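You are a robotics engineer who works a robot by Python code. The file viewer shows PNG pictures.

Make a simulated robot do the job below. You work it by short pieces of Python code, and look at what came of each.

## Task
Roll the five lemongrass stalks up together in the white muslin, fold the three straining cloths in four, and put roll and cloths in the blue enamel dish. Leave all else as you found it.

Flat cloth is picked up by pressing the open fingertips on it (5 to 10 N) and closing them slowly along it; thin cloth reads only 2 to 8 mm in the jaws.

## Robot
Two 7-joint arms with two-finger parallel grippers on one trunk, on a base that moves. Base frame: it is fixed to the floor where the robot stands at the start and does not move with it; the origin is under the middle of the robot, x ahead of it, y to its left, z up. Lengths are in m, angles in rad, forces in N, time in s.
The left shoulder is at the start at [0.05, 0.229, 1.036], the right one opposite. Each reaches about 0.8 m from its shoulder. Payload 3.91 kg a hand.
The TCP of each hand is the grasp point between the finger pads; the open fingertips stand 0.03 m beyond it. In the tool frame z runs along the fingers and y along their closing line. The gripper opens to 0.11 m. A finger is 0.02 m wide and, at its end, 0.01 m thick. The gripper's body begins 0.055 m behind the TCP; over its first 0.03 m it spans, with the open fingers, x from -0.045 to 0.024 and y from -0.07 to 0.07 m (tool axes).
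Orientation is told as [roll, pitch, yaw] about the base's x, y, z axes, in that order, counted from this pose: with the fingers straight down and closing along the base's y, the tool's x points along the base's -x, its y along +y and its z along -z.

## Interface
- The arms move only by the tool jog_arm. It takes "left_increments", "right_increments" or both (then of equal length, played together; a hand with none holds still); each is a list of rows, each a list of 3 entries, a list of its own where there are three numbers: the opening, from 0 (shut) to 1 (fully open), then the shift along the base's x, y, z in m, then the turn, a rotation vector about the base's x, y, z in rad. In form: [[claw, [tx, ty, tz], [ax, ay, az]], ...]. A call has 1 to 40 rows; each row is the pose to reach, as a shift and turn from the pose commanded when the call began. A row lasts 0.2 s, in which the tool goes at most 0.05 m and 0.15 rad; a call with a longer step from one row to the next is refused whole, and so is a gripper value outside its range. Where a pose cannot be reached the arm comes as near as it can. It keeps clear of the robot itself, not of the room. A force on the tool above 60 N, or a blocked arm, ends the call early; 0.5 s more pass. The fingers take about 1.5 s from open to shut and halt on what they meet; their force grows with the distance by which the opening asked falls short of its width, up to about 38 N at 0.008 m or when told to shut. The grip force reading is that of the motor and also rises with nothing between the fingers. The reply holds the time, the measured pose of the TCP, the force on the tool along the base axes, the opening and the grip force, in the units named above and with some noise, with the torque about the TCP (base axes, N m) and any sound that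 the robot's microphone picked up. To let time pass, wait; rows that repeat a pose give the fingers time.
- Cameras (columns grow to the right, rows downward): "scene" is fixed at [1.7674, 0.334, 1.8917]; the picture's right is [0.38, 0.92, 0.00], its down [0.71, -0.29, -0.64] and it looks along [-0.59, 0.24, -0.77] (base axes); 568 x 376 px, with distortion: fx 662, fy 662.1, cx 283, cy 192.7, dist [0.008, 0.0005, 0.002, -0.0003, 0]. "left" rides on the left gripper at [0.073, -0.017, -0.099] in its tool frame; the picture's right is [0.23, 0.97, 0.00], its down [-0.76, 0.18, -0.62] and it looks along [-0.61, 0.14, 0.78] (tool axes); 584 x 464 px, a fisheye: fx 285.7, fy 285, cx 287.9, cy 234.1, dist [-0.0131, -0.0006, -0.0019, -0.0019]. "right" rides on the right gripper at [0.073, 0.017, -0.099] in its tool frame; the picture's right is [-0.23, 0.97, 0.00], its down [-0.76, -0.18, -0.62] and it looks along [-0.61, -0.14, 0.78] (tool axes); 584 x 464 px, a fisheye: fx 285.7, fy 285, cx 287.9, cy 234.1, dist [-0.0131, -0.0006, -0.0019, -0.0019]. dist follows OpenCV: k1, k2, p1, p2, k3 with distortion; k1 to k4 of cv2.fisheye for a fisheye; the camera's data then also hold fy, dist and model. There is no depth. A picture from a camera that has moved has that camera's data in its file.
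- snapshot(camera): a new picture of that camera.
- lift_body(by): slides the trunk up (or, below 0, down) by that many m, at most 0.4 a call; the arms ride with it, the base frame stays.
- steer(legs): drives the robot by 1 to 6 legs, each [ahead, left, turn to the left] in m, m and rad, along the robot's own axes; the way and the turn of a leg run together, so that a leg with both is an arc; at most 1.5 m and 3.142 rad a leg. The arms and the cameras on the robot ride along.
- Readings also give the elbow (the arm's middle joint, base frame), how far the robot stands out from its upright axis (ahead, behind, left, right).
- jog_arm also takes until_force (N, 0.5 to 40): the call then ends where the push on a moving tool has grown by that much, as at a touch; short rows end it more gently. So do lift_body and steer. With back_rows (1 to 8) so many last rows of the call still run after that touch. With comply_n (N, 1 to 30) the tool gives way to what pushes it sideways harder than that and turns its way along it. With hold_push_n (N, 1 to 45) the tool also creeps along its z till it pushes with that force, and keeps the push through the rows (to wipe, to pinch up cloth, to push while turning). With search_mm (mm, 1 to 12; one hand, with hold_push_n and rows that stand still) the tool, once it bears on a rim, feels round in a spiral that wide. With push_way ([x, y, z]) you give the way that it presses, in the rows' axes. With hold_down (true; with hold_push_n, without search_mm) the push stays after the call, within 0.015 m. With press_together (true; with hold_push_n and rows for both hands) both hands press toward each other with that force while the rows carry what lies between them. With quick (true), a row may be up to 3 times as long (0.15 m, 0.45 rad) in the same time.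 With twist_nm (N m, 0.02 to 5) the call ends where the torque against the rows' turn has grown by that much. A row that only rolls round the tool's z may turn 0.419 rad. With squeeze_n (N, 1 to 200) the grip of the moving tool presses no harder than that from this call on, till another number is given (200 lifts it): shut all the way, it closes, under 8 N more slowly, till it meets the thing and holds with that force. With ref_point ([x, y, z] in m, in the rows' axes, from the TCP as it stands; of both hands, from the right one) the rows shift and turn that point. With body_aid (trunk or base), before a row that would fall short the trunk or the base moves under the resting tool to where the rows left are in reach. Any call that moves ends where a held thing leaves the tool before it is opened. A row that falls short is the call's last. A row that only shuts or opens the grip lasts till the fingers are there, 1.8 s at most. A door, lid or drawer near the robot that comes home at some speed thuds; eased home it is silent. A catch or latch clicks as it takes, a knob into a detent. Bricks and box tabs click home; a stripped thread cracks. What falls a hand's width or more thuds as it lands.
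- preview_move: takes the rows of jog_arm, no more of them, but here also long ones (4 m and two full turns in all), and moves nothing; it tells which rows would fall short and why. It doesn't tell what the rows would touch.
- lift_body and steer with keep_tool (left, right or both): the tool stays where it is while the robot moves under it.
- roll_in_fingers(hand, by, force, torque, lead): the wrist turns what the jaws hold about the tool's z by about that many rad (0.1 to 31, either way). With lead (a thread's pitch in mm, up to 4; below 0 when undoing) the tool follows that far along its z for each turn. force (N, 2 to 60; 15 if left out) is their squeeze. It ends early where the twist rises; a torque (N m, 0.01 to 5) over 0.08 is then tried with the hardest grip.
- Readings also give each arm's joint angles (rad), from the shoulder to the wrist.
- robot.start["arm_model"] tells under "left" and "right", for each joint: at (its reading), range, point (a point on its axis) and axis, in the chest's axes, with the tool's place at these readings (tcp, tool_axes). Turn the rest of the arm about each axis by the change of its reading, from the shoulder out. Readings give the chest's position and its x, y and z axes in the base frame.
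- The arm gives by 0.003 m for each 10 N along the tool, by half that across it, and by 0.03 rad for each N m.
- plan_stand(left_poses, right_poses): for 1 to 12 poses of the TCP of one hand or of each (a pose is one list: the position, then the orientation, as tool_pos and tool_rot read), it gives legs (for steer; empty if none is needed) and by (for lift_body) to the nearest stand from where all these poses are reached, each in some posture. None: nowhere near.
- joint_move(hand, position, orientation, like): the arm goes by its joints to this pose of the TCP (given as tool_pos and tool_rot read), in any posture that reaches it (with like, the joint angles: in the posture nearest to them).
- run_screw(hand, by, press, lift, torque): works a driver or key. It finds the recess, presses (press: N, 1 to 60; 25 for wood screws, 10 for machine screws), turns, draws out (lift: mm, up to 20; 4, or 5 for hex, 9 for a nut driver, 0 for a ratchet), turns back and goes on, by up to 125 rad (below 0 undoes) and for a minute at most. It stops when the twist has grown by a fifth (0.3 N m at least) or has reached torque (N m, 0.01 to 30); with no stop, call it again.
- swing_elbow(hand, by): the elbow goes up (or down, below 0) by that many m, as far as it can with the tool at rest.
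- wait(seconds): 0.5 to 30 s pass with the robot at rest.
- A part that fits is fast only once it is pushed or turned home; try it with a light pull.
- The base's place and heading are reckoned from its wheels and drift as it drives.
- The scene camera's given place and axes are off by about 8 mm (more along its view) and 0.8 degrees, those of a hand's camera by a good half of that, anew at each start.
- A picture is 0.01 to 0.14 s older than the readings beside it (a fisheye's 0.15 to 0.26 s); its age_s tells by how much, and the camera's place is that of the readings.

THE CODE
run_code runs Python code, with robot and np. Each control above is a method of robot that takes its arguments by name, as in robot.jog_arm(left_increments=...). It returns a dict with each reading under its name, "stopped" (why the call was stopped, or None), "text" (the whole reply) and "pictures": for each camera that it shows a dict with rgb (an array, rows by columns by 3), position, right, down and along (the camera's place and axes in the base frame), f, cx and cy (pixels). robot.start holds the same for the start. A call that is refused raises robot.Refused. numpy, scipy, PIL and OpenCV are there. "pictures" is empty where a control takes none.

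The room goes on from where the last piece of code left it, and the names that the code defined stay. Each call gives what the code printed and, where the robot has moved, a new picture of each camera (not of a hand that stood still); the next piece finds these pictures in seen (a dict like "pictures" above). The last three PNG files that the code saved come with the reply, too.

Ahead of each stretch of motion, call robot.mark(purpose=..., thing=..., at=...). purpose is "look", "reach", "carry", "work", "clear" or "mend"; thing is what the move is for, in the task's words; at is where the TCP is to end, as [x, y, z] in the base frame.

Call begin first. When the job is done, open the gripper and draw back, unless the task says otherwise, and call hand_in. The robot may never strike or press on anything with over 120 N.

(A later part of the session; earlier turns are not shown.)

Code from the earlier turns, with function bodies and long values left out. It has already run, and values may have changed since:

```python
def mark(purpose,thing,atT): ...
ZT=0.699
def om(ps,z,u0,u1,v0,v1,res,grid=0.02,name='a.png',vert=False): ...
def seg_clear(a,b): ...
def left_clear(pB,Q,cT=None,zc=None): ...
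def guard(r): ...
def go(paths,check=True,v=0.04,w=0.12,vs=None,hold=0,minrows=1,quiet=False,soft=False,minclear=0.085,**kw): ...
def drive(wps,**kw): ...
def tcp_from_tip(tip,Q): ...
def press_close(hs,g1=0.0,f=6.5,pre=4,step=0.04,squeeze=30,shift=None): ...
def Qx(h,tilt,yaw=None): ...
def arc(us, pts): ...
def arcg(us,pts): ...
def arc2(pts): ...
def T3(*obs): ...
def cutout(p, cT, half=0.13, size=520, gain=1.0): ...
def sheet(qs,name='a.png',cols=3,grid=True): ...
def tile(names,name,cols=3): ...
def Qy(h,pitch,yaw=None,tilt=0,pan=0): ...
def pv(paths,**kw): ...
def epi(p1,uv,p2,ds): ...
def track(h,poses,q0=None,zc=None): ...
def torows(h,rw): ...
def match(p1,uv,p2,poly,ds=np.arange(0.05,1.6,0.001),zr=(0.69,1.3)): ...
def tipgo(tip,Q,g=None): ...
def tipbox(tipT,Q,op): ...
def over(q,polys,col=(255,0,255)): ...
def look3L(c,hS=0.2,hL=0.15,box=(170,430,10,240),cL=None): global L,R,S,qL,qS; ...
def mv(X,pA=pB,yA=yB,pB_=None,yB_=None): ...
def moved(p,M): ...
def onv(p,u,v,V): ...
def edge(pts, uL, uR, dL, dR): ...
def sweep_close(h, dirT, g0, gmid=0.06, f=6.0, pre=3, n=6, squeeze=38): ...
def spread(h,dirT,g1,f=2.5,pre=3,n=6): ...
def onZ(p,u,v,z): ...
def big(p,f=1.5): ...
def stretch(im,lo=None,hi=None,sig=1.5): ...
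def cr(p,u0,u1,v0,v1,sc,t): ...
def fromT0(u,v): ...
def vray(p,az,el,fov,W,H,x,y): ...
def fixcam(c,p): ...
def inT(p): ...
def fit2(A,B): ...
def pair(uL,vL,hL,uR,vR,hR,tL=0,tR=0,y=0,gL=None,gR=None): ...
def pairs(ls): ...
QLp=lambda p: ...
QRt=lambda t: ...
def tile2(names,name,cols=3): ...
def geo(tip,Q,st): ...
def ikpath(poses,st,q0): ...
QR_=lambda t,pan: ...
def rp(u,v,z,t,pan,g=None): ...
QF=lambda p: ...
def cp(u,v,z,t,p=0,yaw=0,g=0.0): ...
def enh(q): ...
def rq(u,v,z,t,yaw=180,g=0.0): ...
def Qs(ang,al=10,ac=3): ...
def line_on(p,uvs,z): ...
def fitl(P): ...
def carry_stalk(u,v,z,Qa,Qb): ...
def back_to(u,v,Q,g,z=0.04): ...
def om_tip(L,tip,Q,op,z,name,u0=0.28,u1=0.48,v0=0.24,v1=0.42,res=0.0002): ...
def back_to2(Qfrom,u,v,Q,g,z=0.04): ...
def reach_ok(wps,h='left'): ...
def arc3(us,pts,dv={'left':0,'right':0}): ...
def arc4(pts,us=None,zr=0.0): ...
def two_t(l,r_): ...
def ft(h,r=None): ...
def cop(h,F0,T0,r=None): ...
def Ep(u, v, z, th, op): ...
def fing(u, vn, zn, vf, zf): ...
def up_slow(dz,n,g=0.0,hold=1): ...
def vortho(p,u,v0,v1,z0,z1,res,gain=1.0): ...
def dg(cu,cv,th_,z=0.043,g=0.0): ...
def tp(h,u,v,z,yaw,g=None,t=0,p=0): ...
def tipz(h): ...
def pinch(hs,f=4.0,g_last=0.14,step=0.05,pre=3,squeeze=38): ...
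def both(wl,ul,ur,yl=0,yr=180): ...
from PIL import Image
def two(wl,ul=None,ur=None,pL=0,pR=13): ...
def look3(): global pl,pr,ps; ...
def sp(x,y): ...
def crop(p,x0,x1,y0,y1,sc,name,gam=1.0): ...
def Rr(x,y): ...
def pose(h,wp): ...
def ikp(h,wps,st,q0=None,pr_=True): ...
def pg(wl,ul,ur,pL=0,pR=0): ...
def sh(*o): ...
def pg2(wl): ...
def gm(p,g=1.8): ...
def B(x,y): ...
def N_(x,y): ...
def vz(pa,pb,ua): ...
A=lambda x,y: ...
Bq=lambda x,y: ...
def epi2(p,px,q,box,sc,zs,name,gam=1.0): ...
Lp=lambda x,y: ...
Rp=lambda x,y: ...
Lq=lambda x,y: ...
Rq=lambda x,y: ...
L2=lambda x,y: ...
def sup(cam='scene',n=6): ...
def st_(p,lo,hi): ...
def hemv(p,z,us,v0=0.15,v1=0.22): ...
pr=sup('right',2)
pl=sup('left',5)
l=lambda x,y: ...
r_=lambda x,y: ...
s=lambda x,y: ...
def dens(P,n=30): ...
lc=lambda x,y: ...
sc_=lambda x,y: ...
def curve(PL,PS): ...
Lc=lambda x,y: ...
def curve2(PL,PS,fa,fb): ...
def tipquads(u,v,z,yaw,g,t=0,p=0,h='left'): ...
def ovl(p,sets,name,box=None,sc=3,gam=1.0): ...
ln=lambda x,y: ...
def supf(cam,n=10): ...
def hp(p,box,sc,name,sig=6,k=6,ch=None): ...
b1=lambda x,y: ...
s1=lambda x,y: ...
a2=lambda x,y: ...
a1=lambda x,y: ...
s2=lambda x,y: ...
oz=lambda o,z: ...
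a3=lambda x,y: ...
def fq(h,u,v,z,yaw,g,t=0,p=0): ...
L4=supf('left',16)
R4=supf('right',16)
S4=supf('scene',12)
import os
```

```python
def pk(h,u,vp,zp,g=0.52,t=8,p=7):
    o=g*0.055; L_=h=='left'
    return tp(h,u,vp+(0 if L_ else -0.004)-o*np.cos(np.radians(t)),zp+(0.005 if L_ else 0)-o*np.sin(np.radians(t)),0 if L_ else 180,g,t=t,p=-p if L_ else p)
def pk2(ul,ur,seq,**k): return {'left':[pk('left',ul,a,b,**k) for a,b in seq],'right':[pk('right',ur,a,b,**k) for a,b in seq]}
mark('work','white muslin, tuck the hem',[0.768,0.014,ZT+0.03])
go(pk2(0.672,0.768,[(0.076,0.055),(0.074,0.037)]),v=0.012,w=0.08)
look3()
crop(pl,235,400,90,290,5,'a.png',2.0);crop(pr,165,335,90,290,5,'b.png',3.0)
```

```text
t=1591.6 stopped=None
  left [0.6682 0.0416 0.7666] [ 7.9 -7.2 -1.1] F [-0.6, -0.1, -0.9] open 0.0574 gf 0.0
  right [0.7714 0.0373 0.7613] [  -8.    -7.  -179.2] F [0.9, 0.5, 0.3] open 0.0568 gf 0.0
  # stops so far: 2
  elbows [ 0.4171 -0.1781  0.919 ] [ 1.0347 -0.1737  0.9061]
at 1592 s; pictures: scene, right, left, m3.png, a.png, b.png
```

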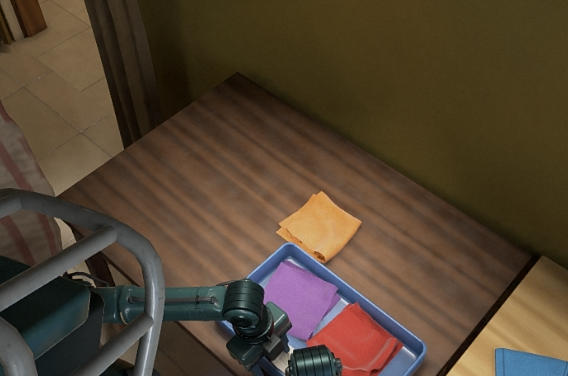

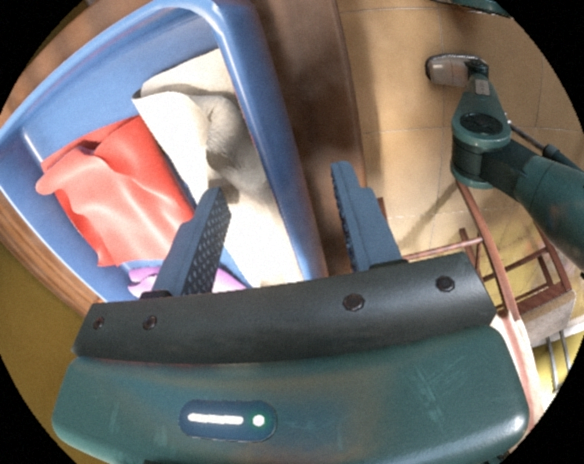

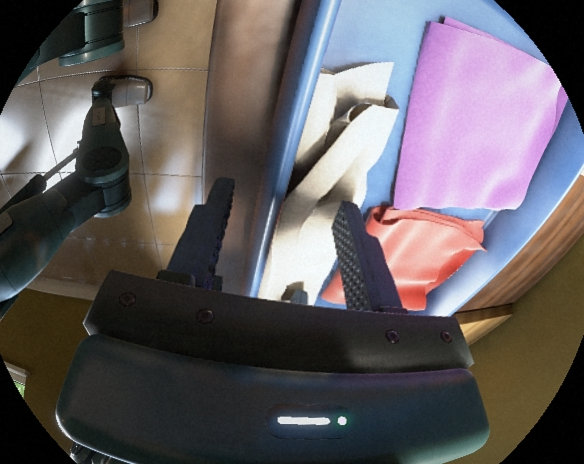

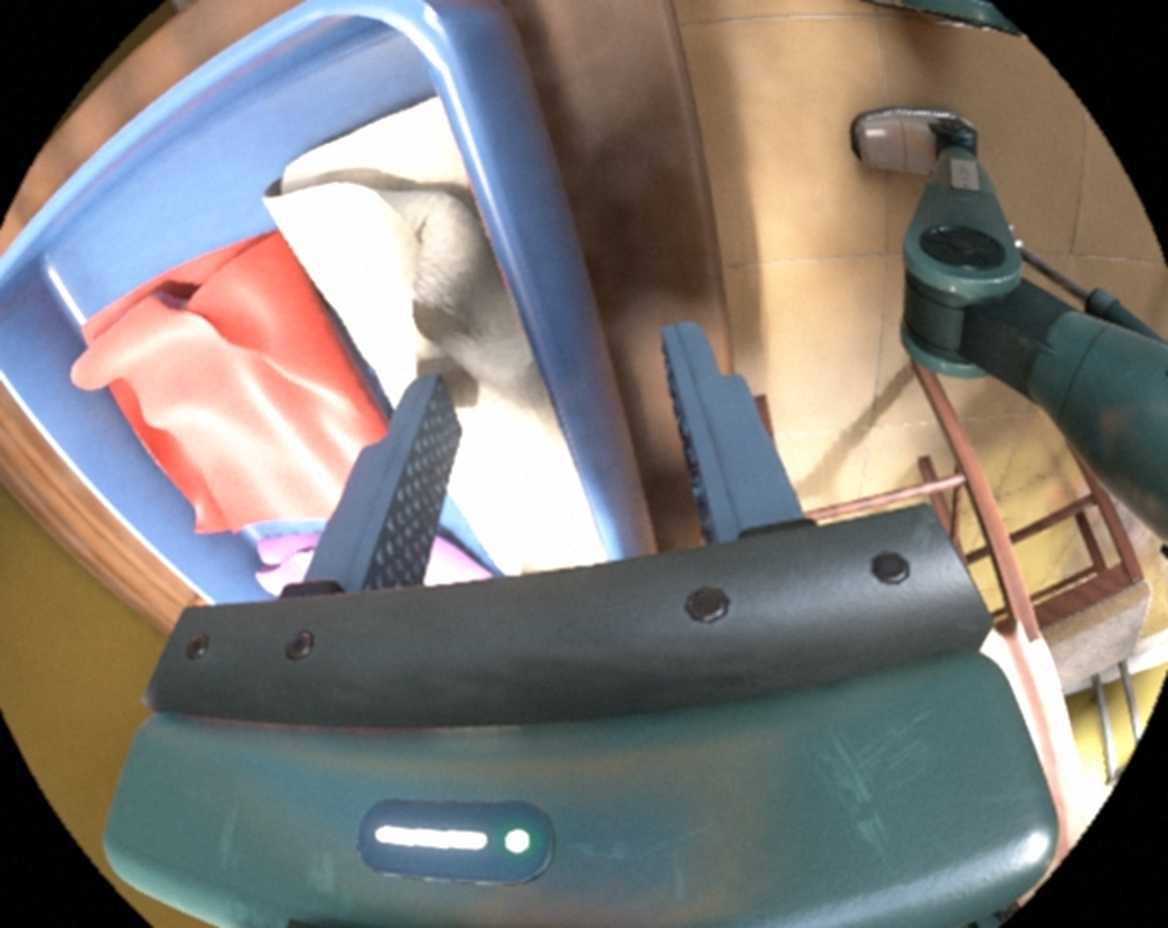

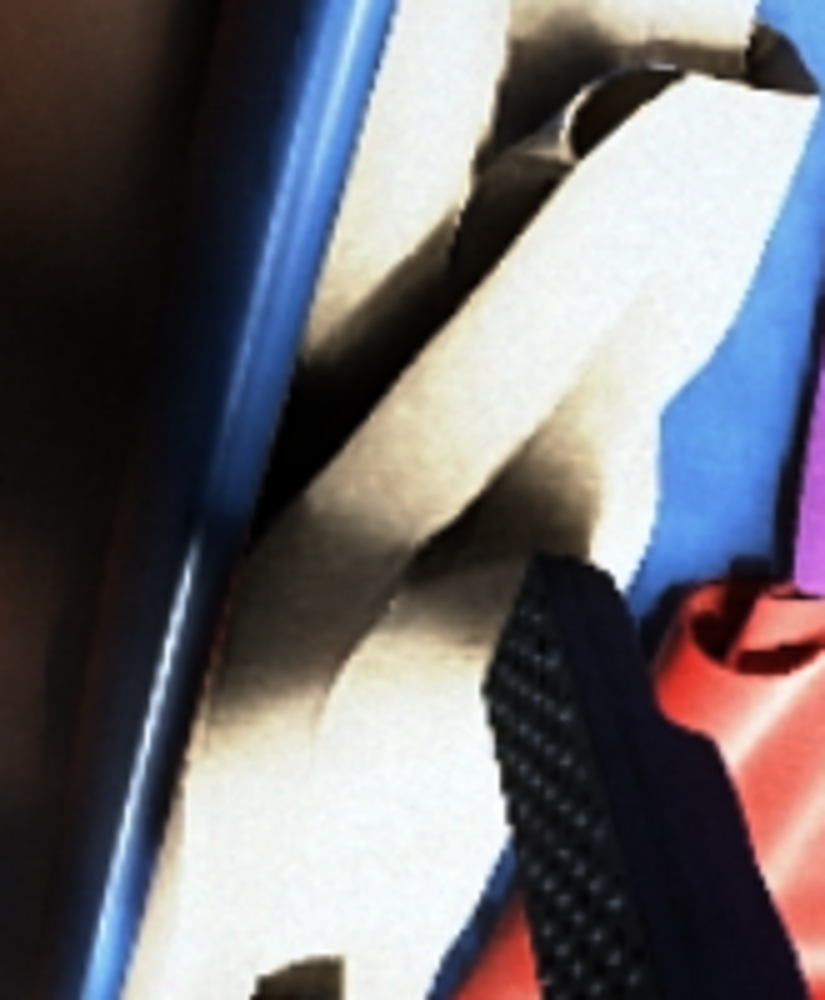

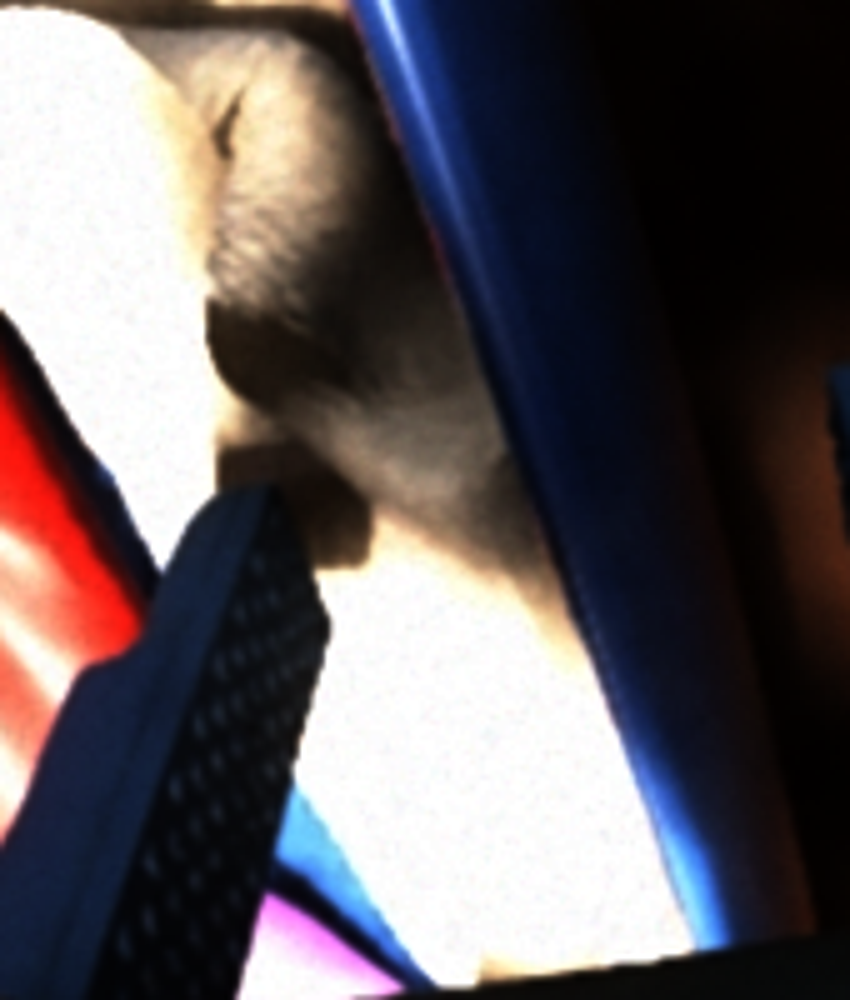

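```python
L5=supf('left',12);R5=supf('right',12)
l4=lambda x,y:(L4,240+x/8-0.44,30+y/8-0.44); l4b=lambda x,y:(L4,235+x/7-0.43,120+y/7-0.43); l5=lambda x,y:(L5,235+x/5-0.4,90+y/5-0.4)
print('strip corner',sh(l4(805,362),l5(688,72)),'root loop',sh(l4(1043,395),l5(818,95)))
print('hem');curve2([(740,645),(600,830),(520,905),(480,965)],[(620,350),(530,440),(455,520),(415,550),(385,610),(345,660),(320,720),(315,770)],l4,l5)
curve2([(430,330),(395,380),(375,435)],[(455,520),(415,550),(385,610),(345,660),(320,720),(315,770),(310,820)],l4b,l5)
print('fold');curve2([(700,440),(560,590),(400,790),(280,945)],[(688,72),(570,170),(450,320),(330,470),(245,545),(222,620)],l4,l5)
print('far side dent',sh(l4(865,800),l5(662,408)))
r4=lambda x,y:(R4,165+x/4-0.375,30+y/4-0.375); r5=lambda x,y:(R5,165+x/5-0.4,90+y/5-0.4)
print('crumple',sh(r4(340,265),r5(228,125)),sh(r4(330,365),r5(208,300)))
hp(L5,(250,370,180,300),9,'a.png',3,14); hp(R5,(190,320,130,290),7,'b.png',3,14)
```

```text
strip corner (array([0.6047, 0.0659]), 0.0495, array([0.0009, 0.0009])) root loop (array([0.6082, 0.0911]), 0.0287, array([0.0005, 0.0005]))
hem
(740, 645) [620. 350.] [0.6235 0.0639] 0.0606 0.0014
(600, 830) [515. 456.] [0.6411 0.0615] 0.054 0.0
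(520, 905) [455. 520.] [0.6462 0.0565] 0.0577 0.0001
(480, 965) [414. 552.] [0.6563 0.0571] 0.0502 0.0
(430, 330) [370. 628.] [0.6802 0.0621] 0.0346 0.0
(395, 380) [341. 670.] [0.6858 0.0597] 0.0361 0.0
(375, 435) [323. 712.] [0.6933 0.0594] 0.0359 0.0
fold
(700, 440) [594. 150.] [0.6142 0.0623] 0.045 0.0
(560, 590) [490. 270.] [0.6254 0.055 ] 0.0496 0.0001
(400, 790) [362. 430.] [0.6415 0.0475] 0.0524 0.0
(280, 945) [256. 535.] [0.6614 0.0433] 0.0435 0.0
far side dent (array([0.6497, 0.0912]), 0.0251, array([0.0006, 0.0006]))
crumple (array([0.8184, 0.0553]), 0.0407, array([0.0005, 0.0005])) (array([0.807 , 0.0586]), 0.0492, array([0.0001, 0.0001]))
at 1592 s; pictures: a.png, b.png
```

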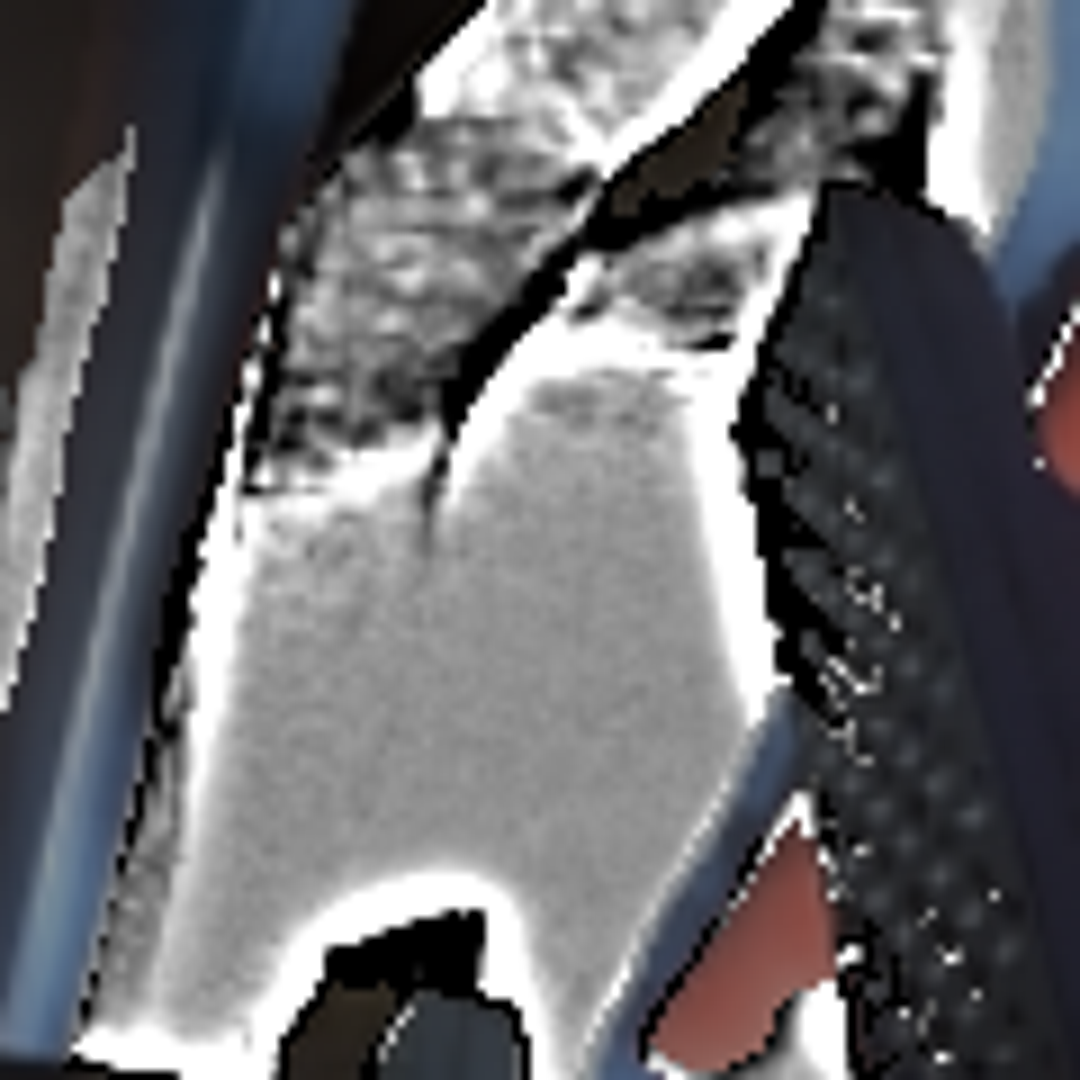

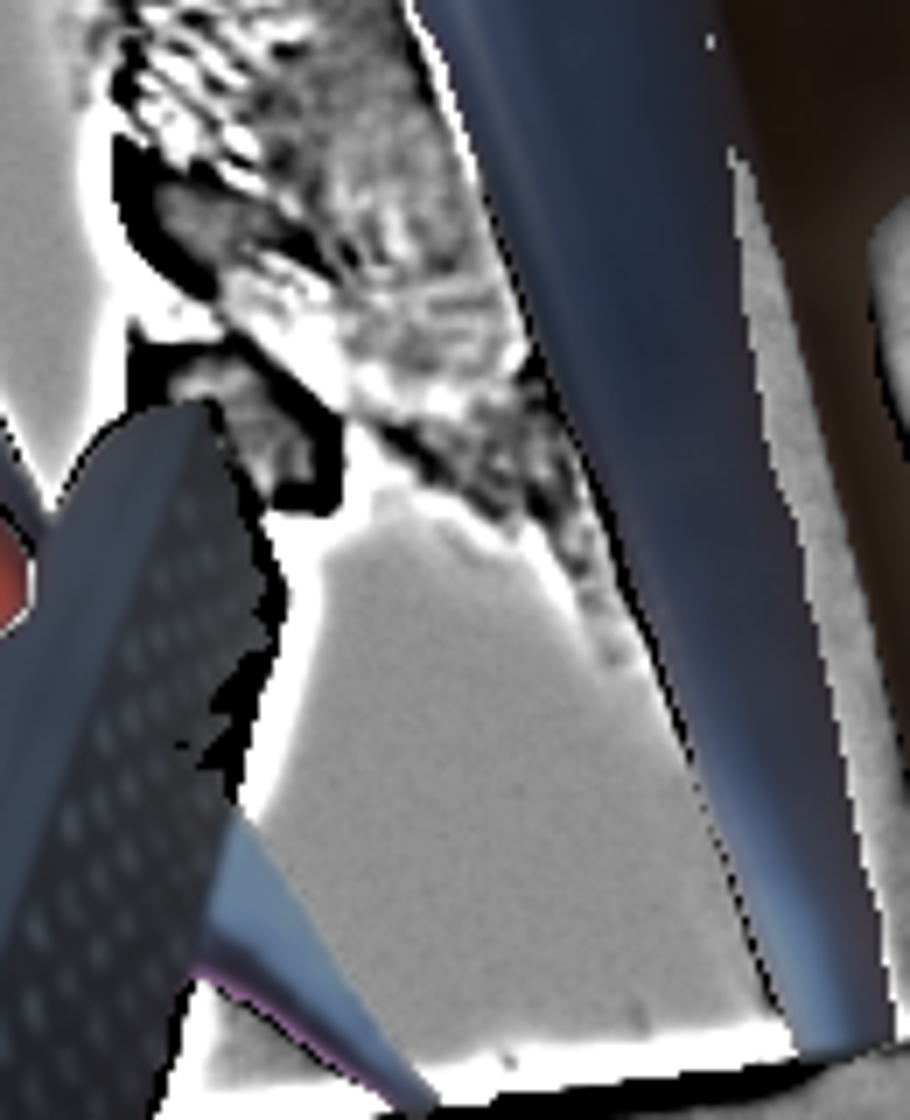

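```python
go(pk2(0.672,0.768,[(0.071,0.0335),(0.061,0.033),(0.053,0.0325),(0.0475,0.032)]),v=0.006,w=0.08,until_force=2.5,soft=True)
look3()
crop(pl,250,430,60,290,5,'a.png',2.0);crop(pr,130,300,90,290,5,'b.png',3.0)
```

```text
t=1593.2 stopped=None
  left [0.6685 0.0149 0.7614] [ 8.2 -6.8 -1.1] F [-0.5, 0.2, -0.9] open 0.0574 gf 0.5
  right [0.7717 0.0105 0.7559] [  -8.    -7.1 -179.2] F [0.2, 0.6, 0.2] open 0.0568 gf 0.3
  # stops so far: 2
  elbows [ 0.4091 -0.1944  0.914 ] [ 1.04   -0.1938  0.8969]
at 1593 s; pictures: scene, right, left, m3.png, a.png, b.png
```

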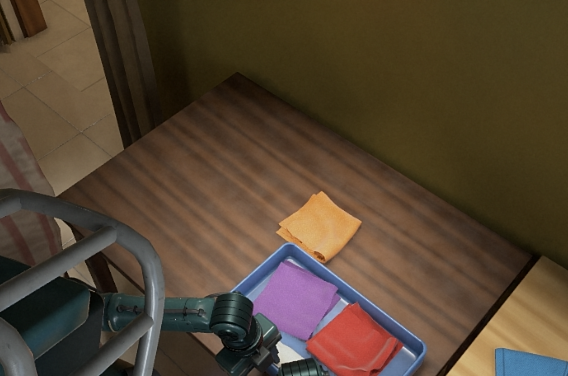

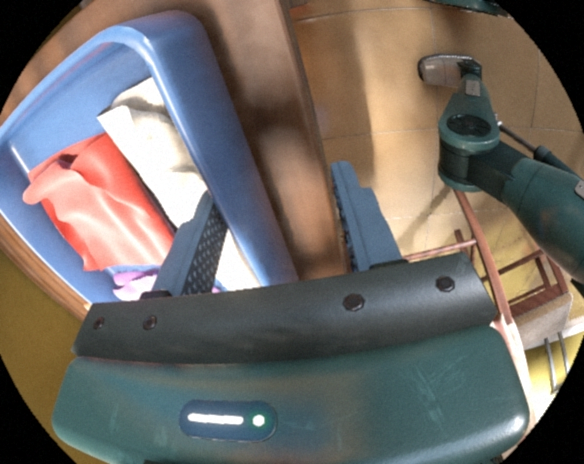

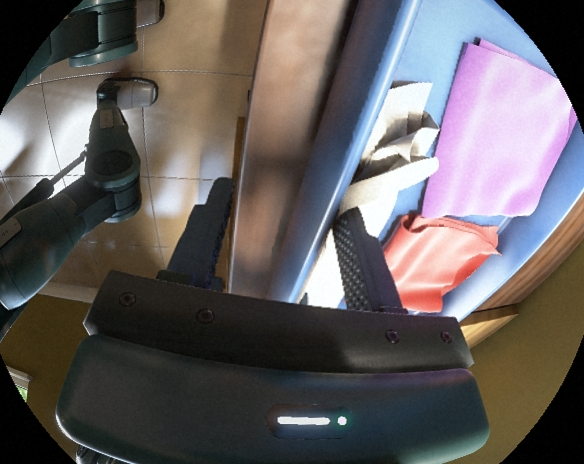

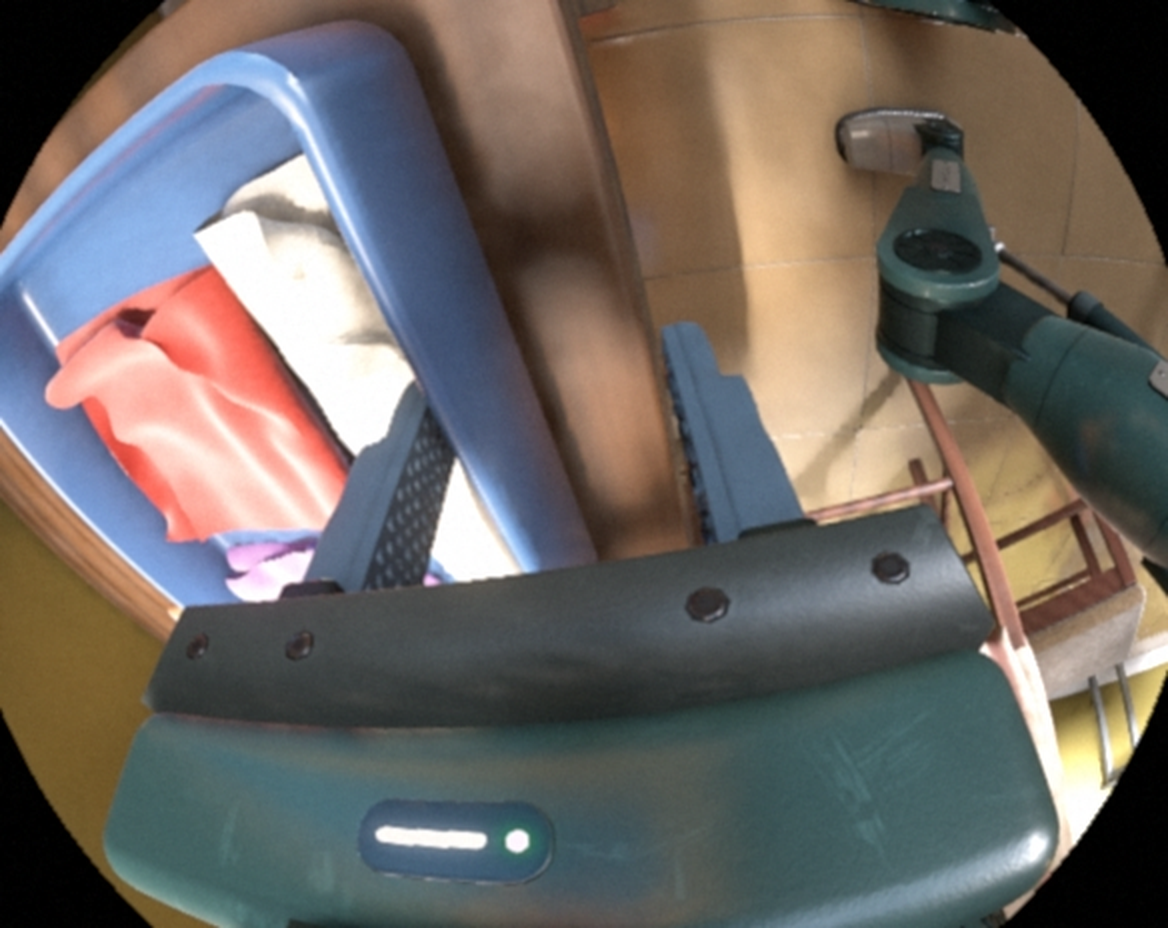

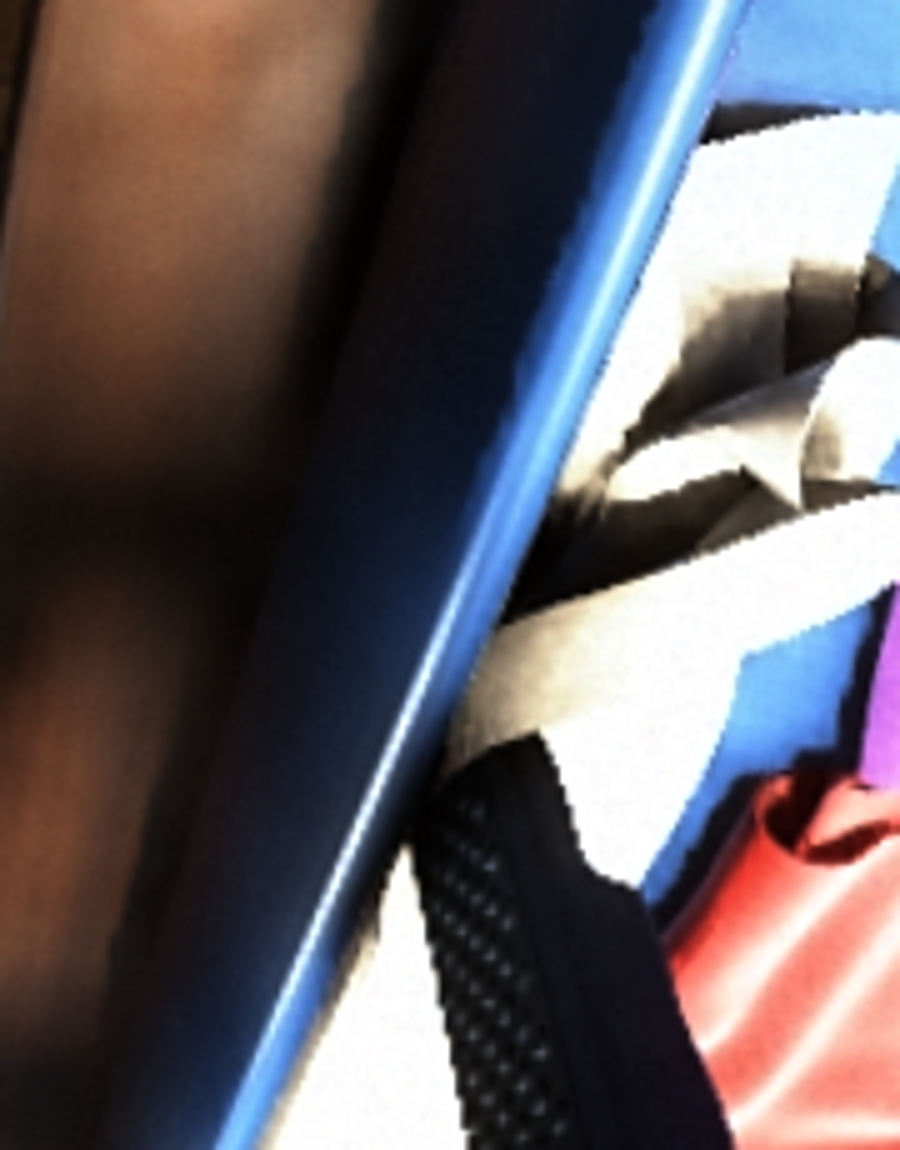

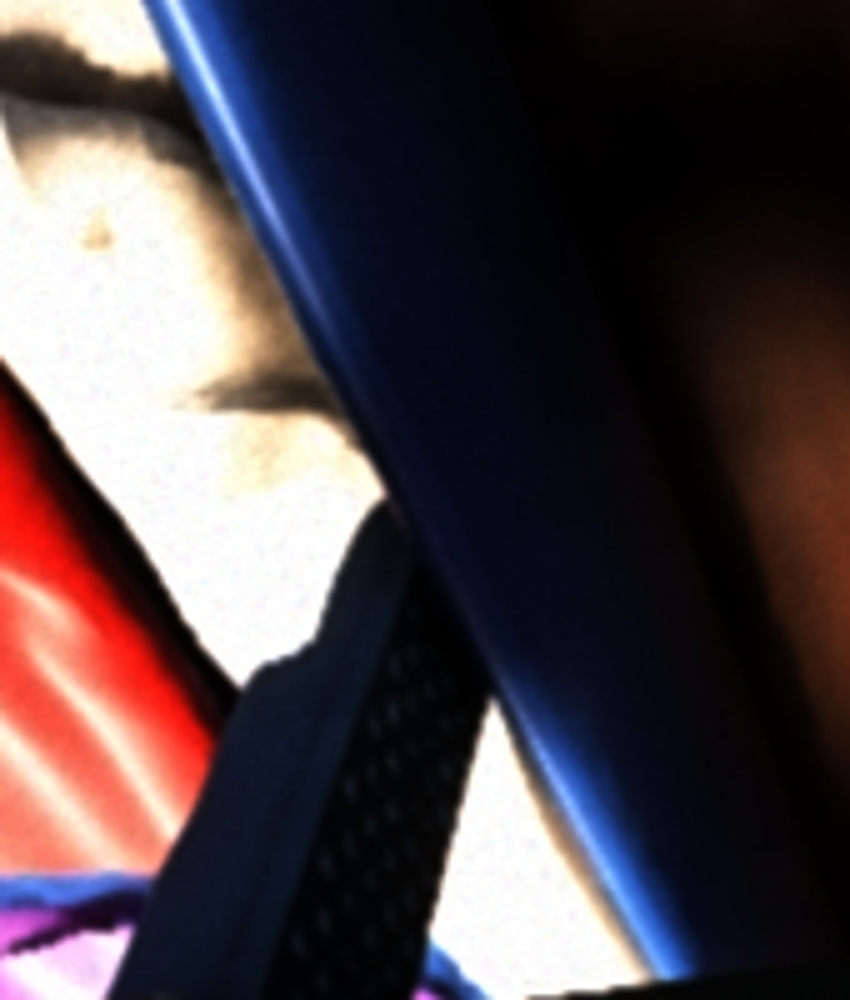

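```python
go(pk2(0.672,0.768,[(0.0472,0.026),(0.0478,0.020),(0.0488,0.013)]),v=0.003,w=0.08,until_force=1.8,soft=True)
print(tipz('left'),tipz('right'))
look3()
crop(pl,250,460,60,290,5,'a.png',2.0);crop(pr,80,300,70,290,5,'b.png',3.0)
```

```text
t=1594.7 stopped=stopped in row 4 (right hand): the force on the tool changed by as much as was asked; the commanded pose now lies on the row's line, as far along as the tool got
  left [0.6679 0.0149 0.7564] [ 8.2 -6.8 -1.1] F [-0.7, 0.0, -0.8] open 0.0574 gf 0.0
  right [0.7719 0.0114 0.7512] [  -8.    -7.  -178.7] F [0.9, 0.8, 0.4] open 0.0568 gf 0.1
  # stops so far: 2
  # stopped in row 4 (right hand): the force on the tool changed by as much as was asked; the commanded pose now lies on the row's line, as far along as the tool got
  elbows [ 0.4083 -0.1953  0.9131] [ 1.04   -0.1938  0.8969]
0.02739999999999998 0.022172848894019048
at 1595 s; pictures: scene, right, left, m3.png, a.png, b.png
```

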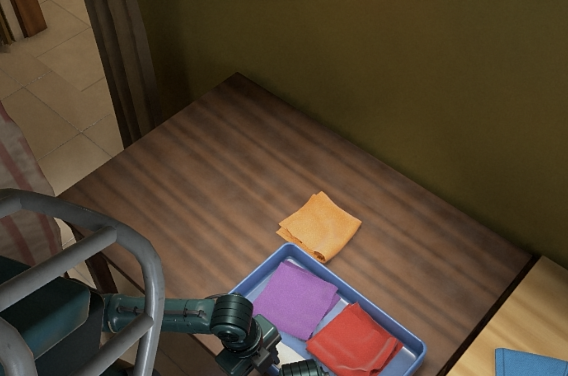

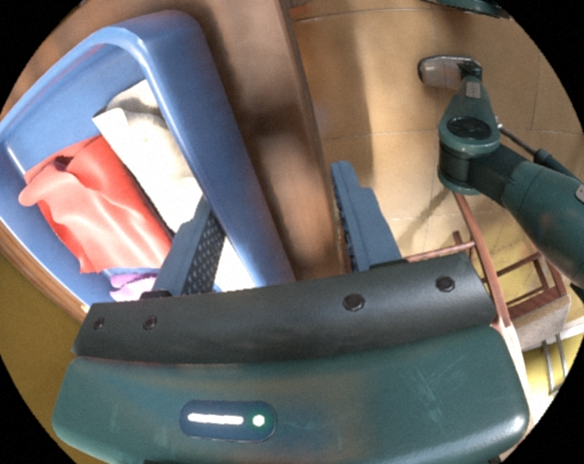

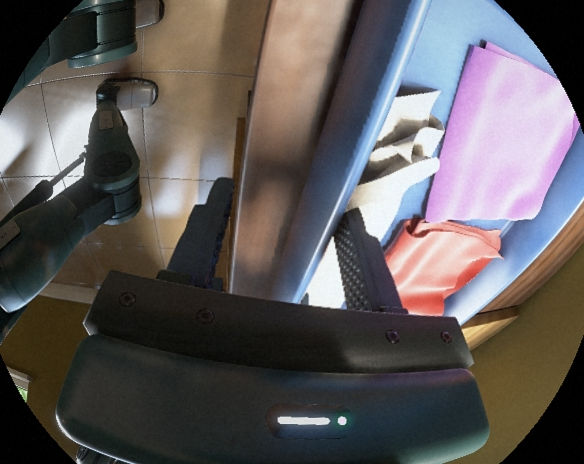

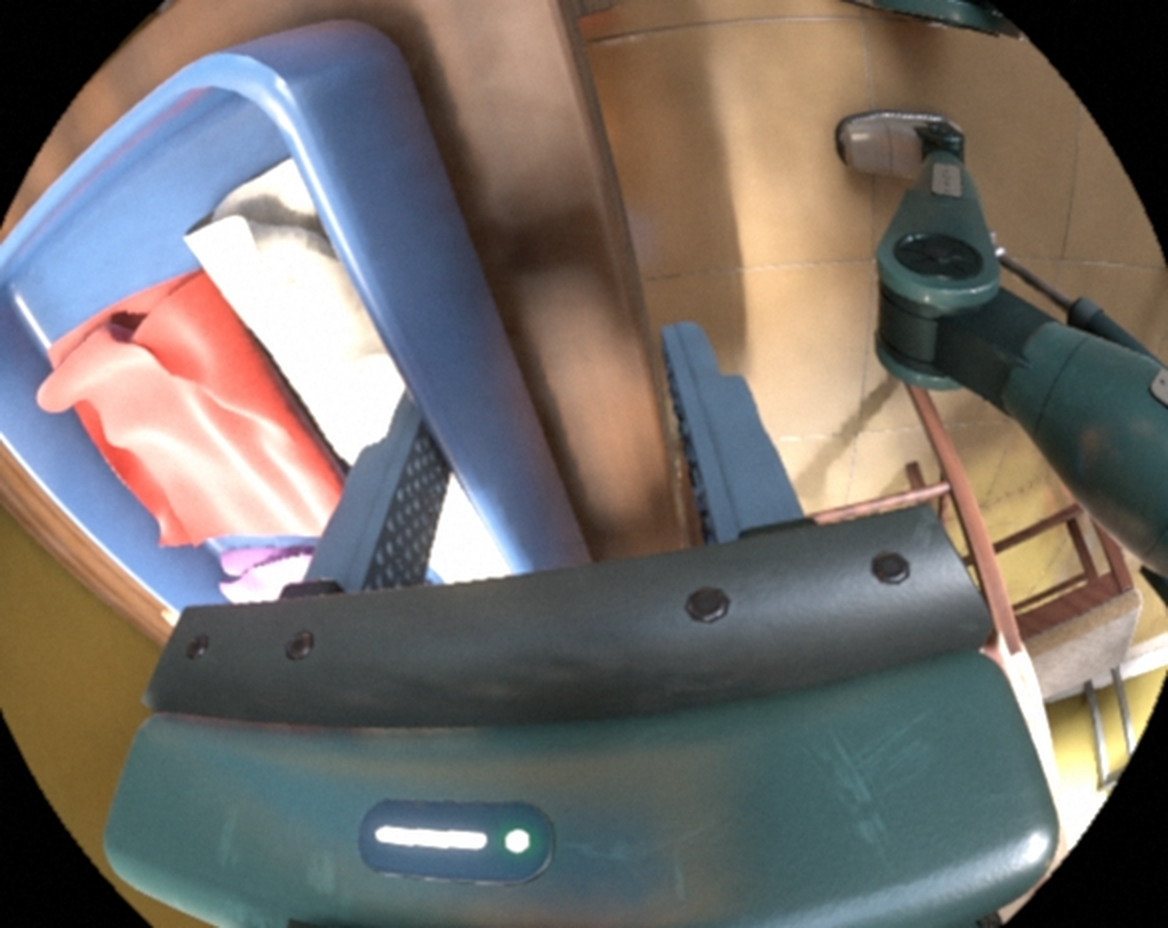

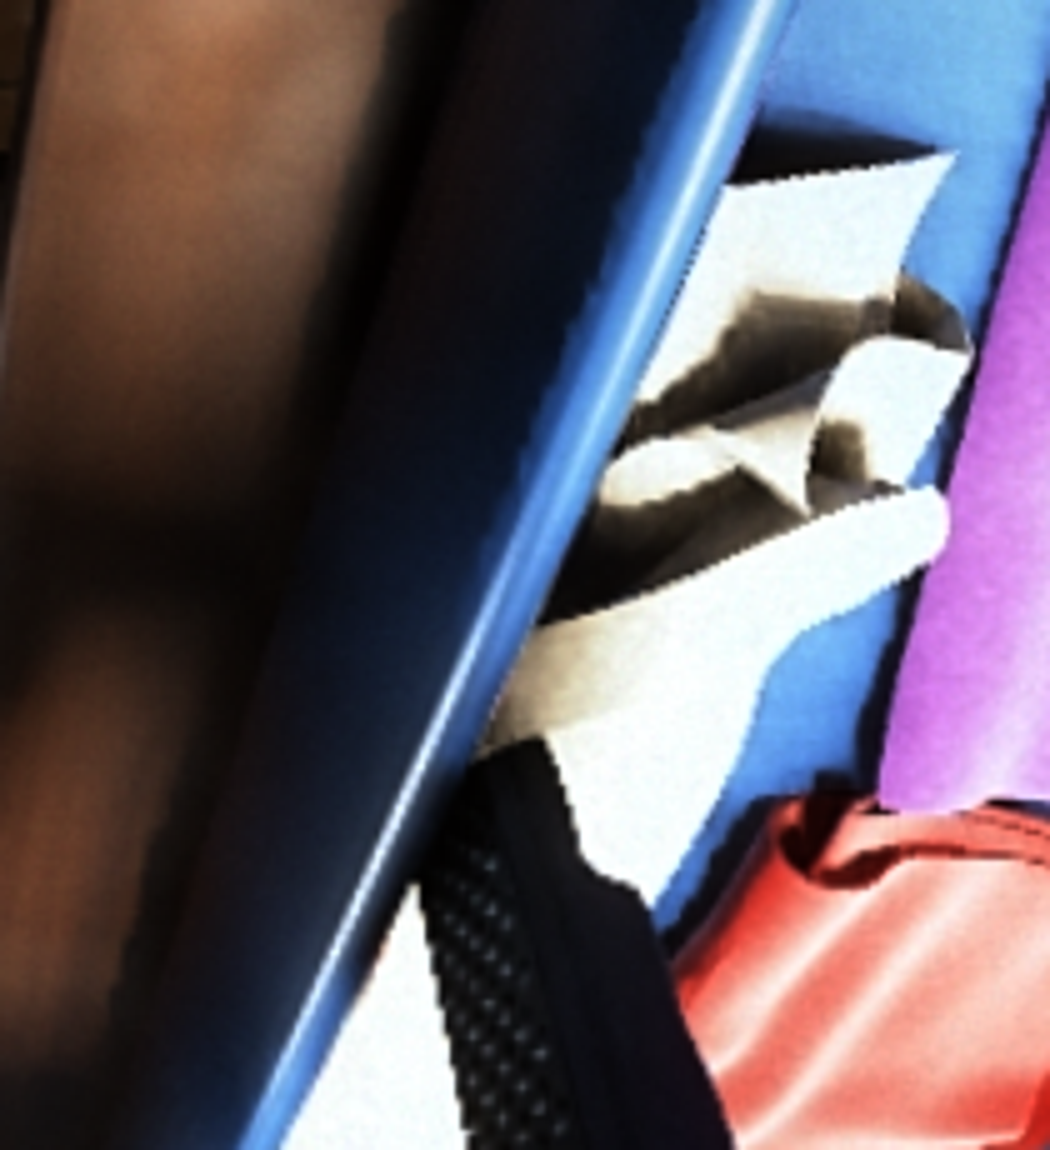

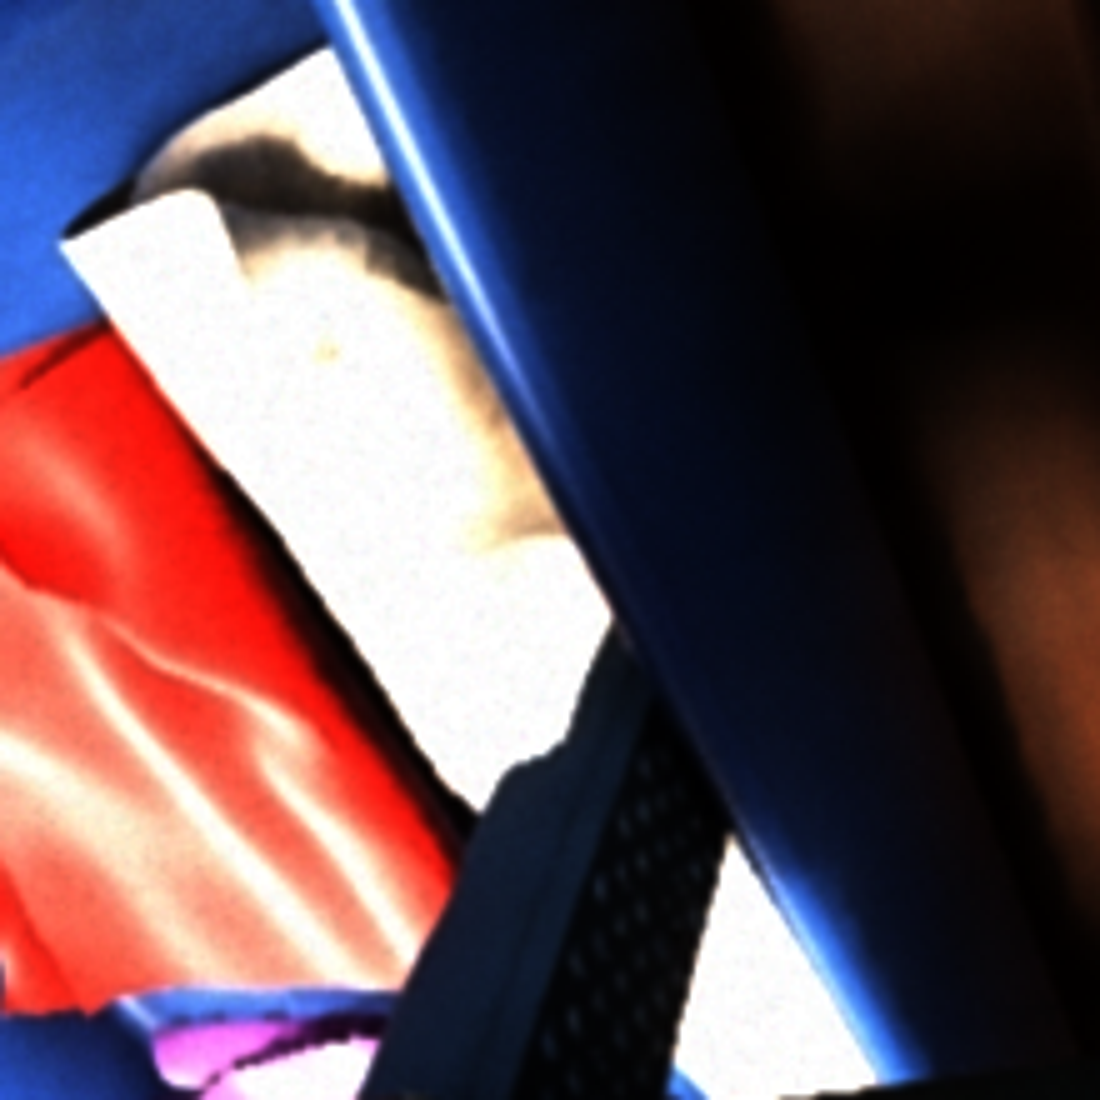

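```python
L6=supf('left',6);R6=supf('right',6);S6=supf('scene',6)
om([gm(L5,2.5),gm(L6,2.5),gm(R5,3),gm(R6,3)],ZT+0.022,0.58,0.86,0.04,0.125,0.00026,0.01,'a.png',vert=True)
om([S4,S6],ZT+0.022,0.62,0.80,0.03,0.13,0.0003,0.01,'b.png',vert=True)
```

```text
at 1595 s; pictures: a.png, b.png
```

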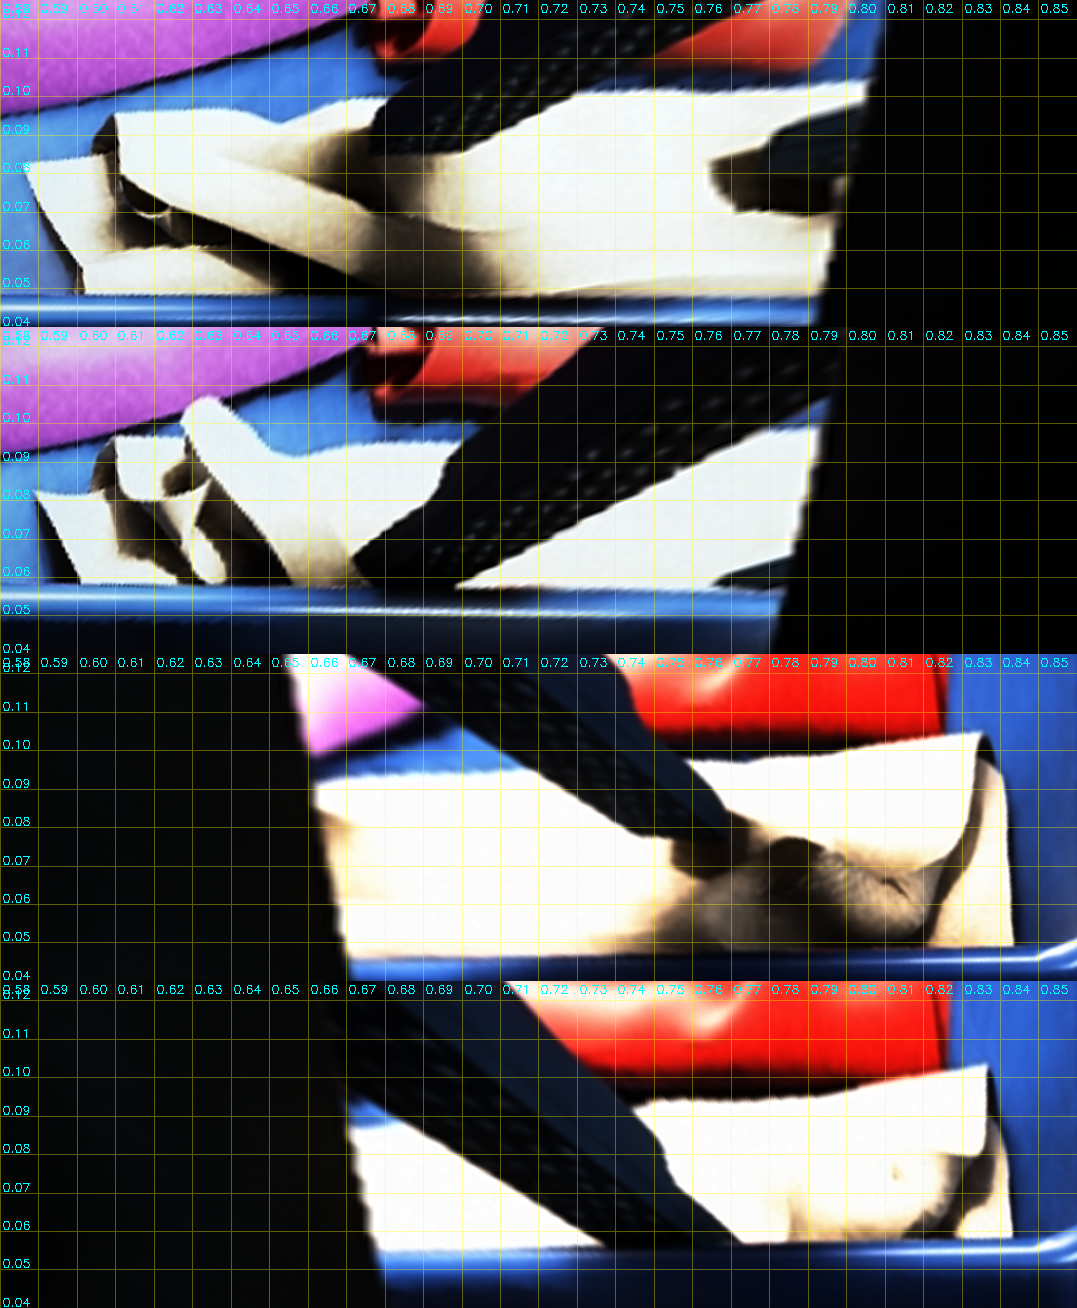

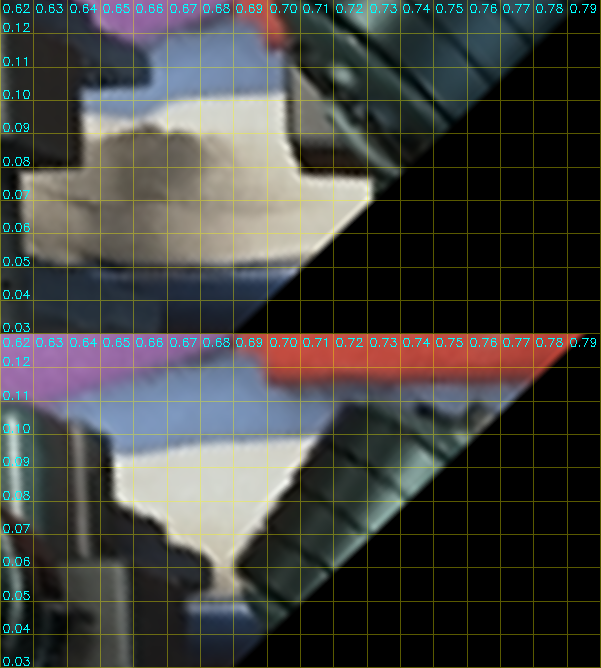

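```python
go(pk2(0.672,0.768,[(0.0472,0.020),(0.0482,0.013)]),v=0.002,w=0.08,until_force=2.2,soft=True)
print(tipz('left'),tipz('right'))
look3()
crop(pl,250,460,60,290,5,'a.png',2.0);crop(pr,80,300,70,290,5,'b.png',3.0)
```

```text
t=1595.9 stopped=stopped in row 3 (right hand): the force on the tool changed by as much as was asked; the commanded pose now lies on the row's line, as far along as the tool got
  left [0.6682 0.0149 0.7546] [ 8.2 -6.8 -1.1] F [-0.4, 0.1, -0.8] open 0.0574 gf 0.1
  right [0.7718 0.0116 0.7501] [  -8.    -7.  -178.7] F [0.6, 0.2, 0.3] open 0.0568 gf 0.1
  # stops so far: 2
  # stopped in row 3 (right hand): the force on the tool changed by as much as was asked; the commanded pose now lies on the row's line, as far along as the tool got
  elbows [ 0.4091 -0.1958  0.9131] [ 1.04   -0.1938  0.8969]
0.025600000000000067 0.02107284889401906
at 1596 s; pictures: scene, m3.png, a.png, b.png
```

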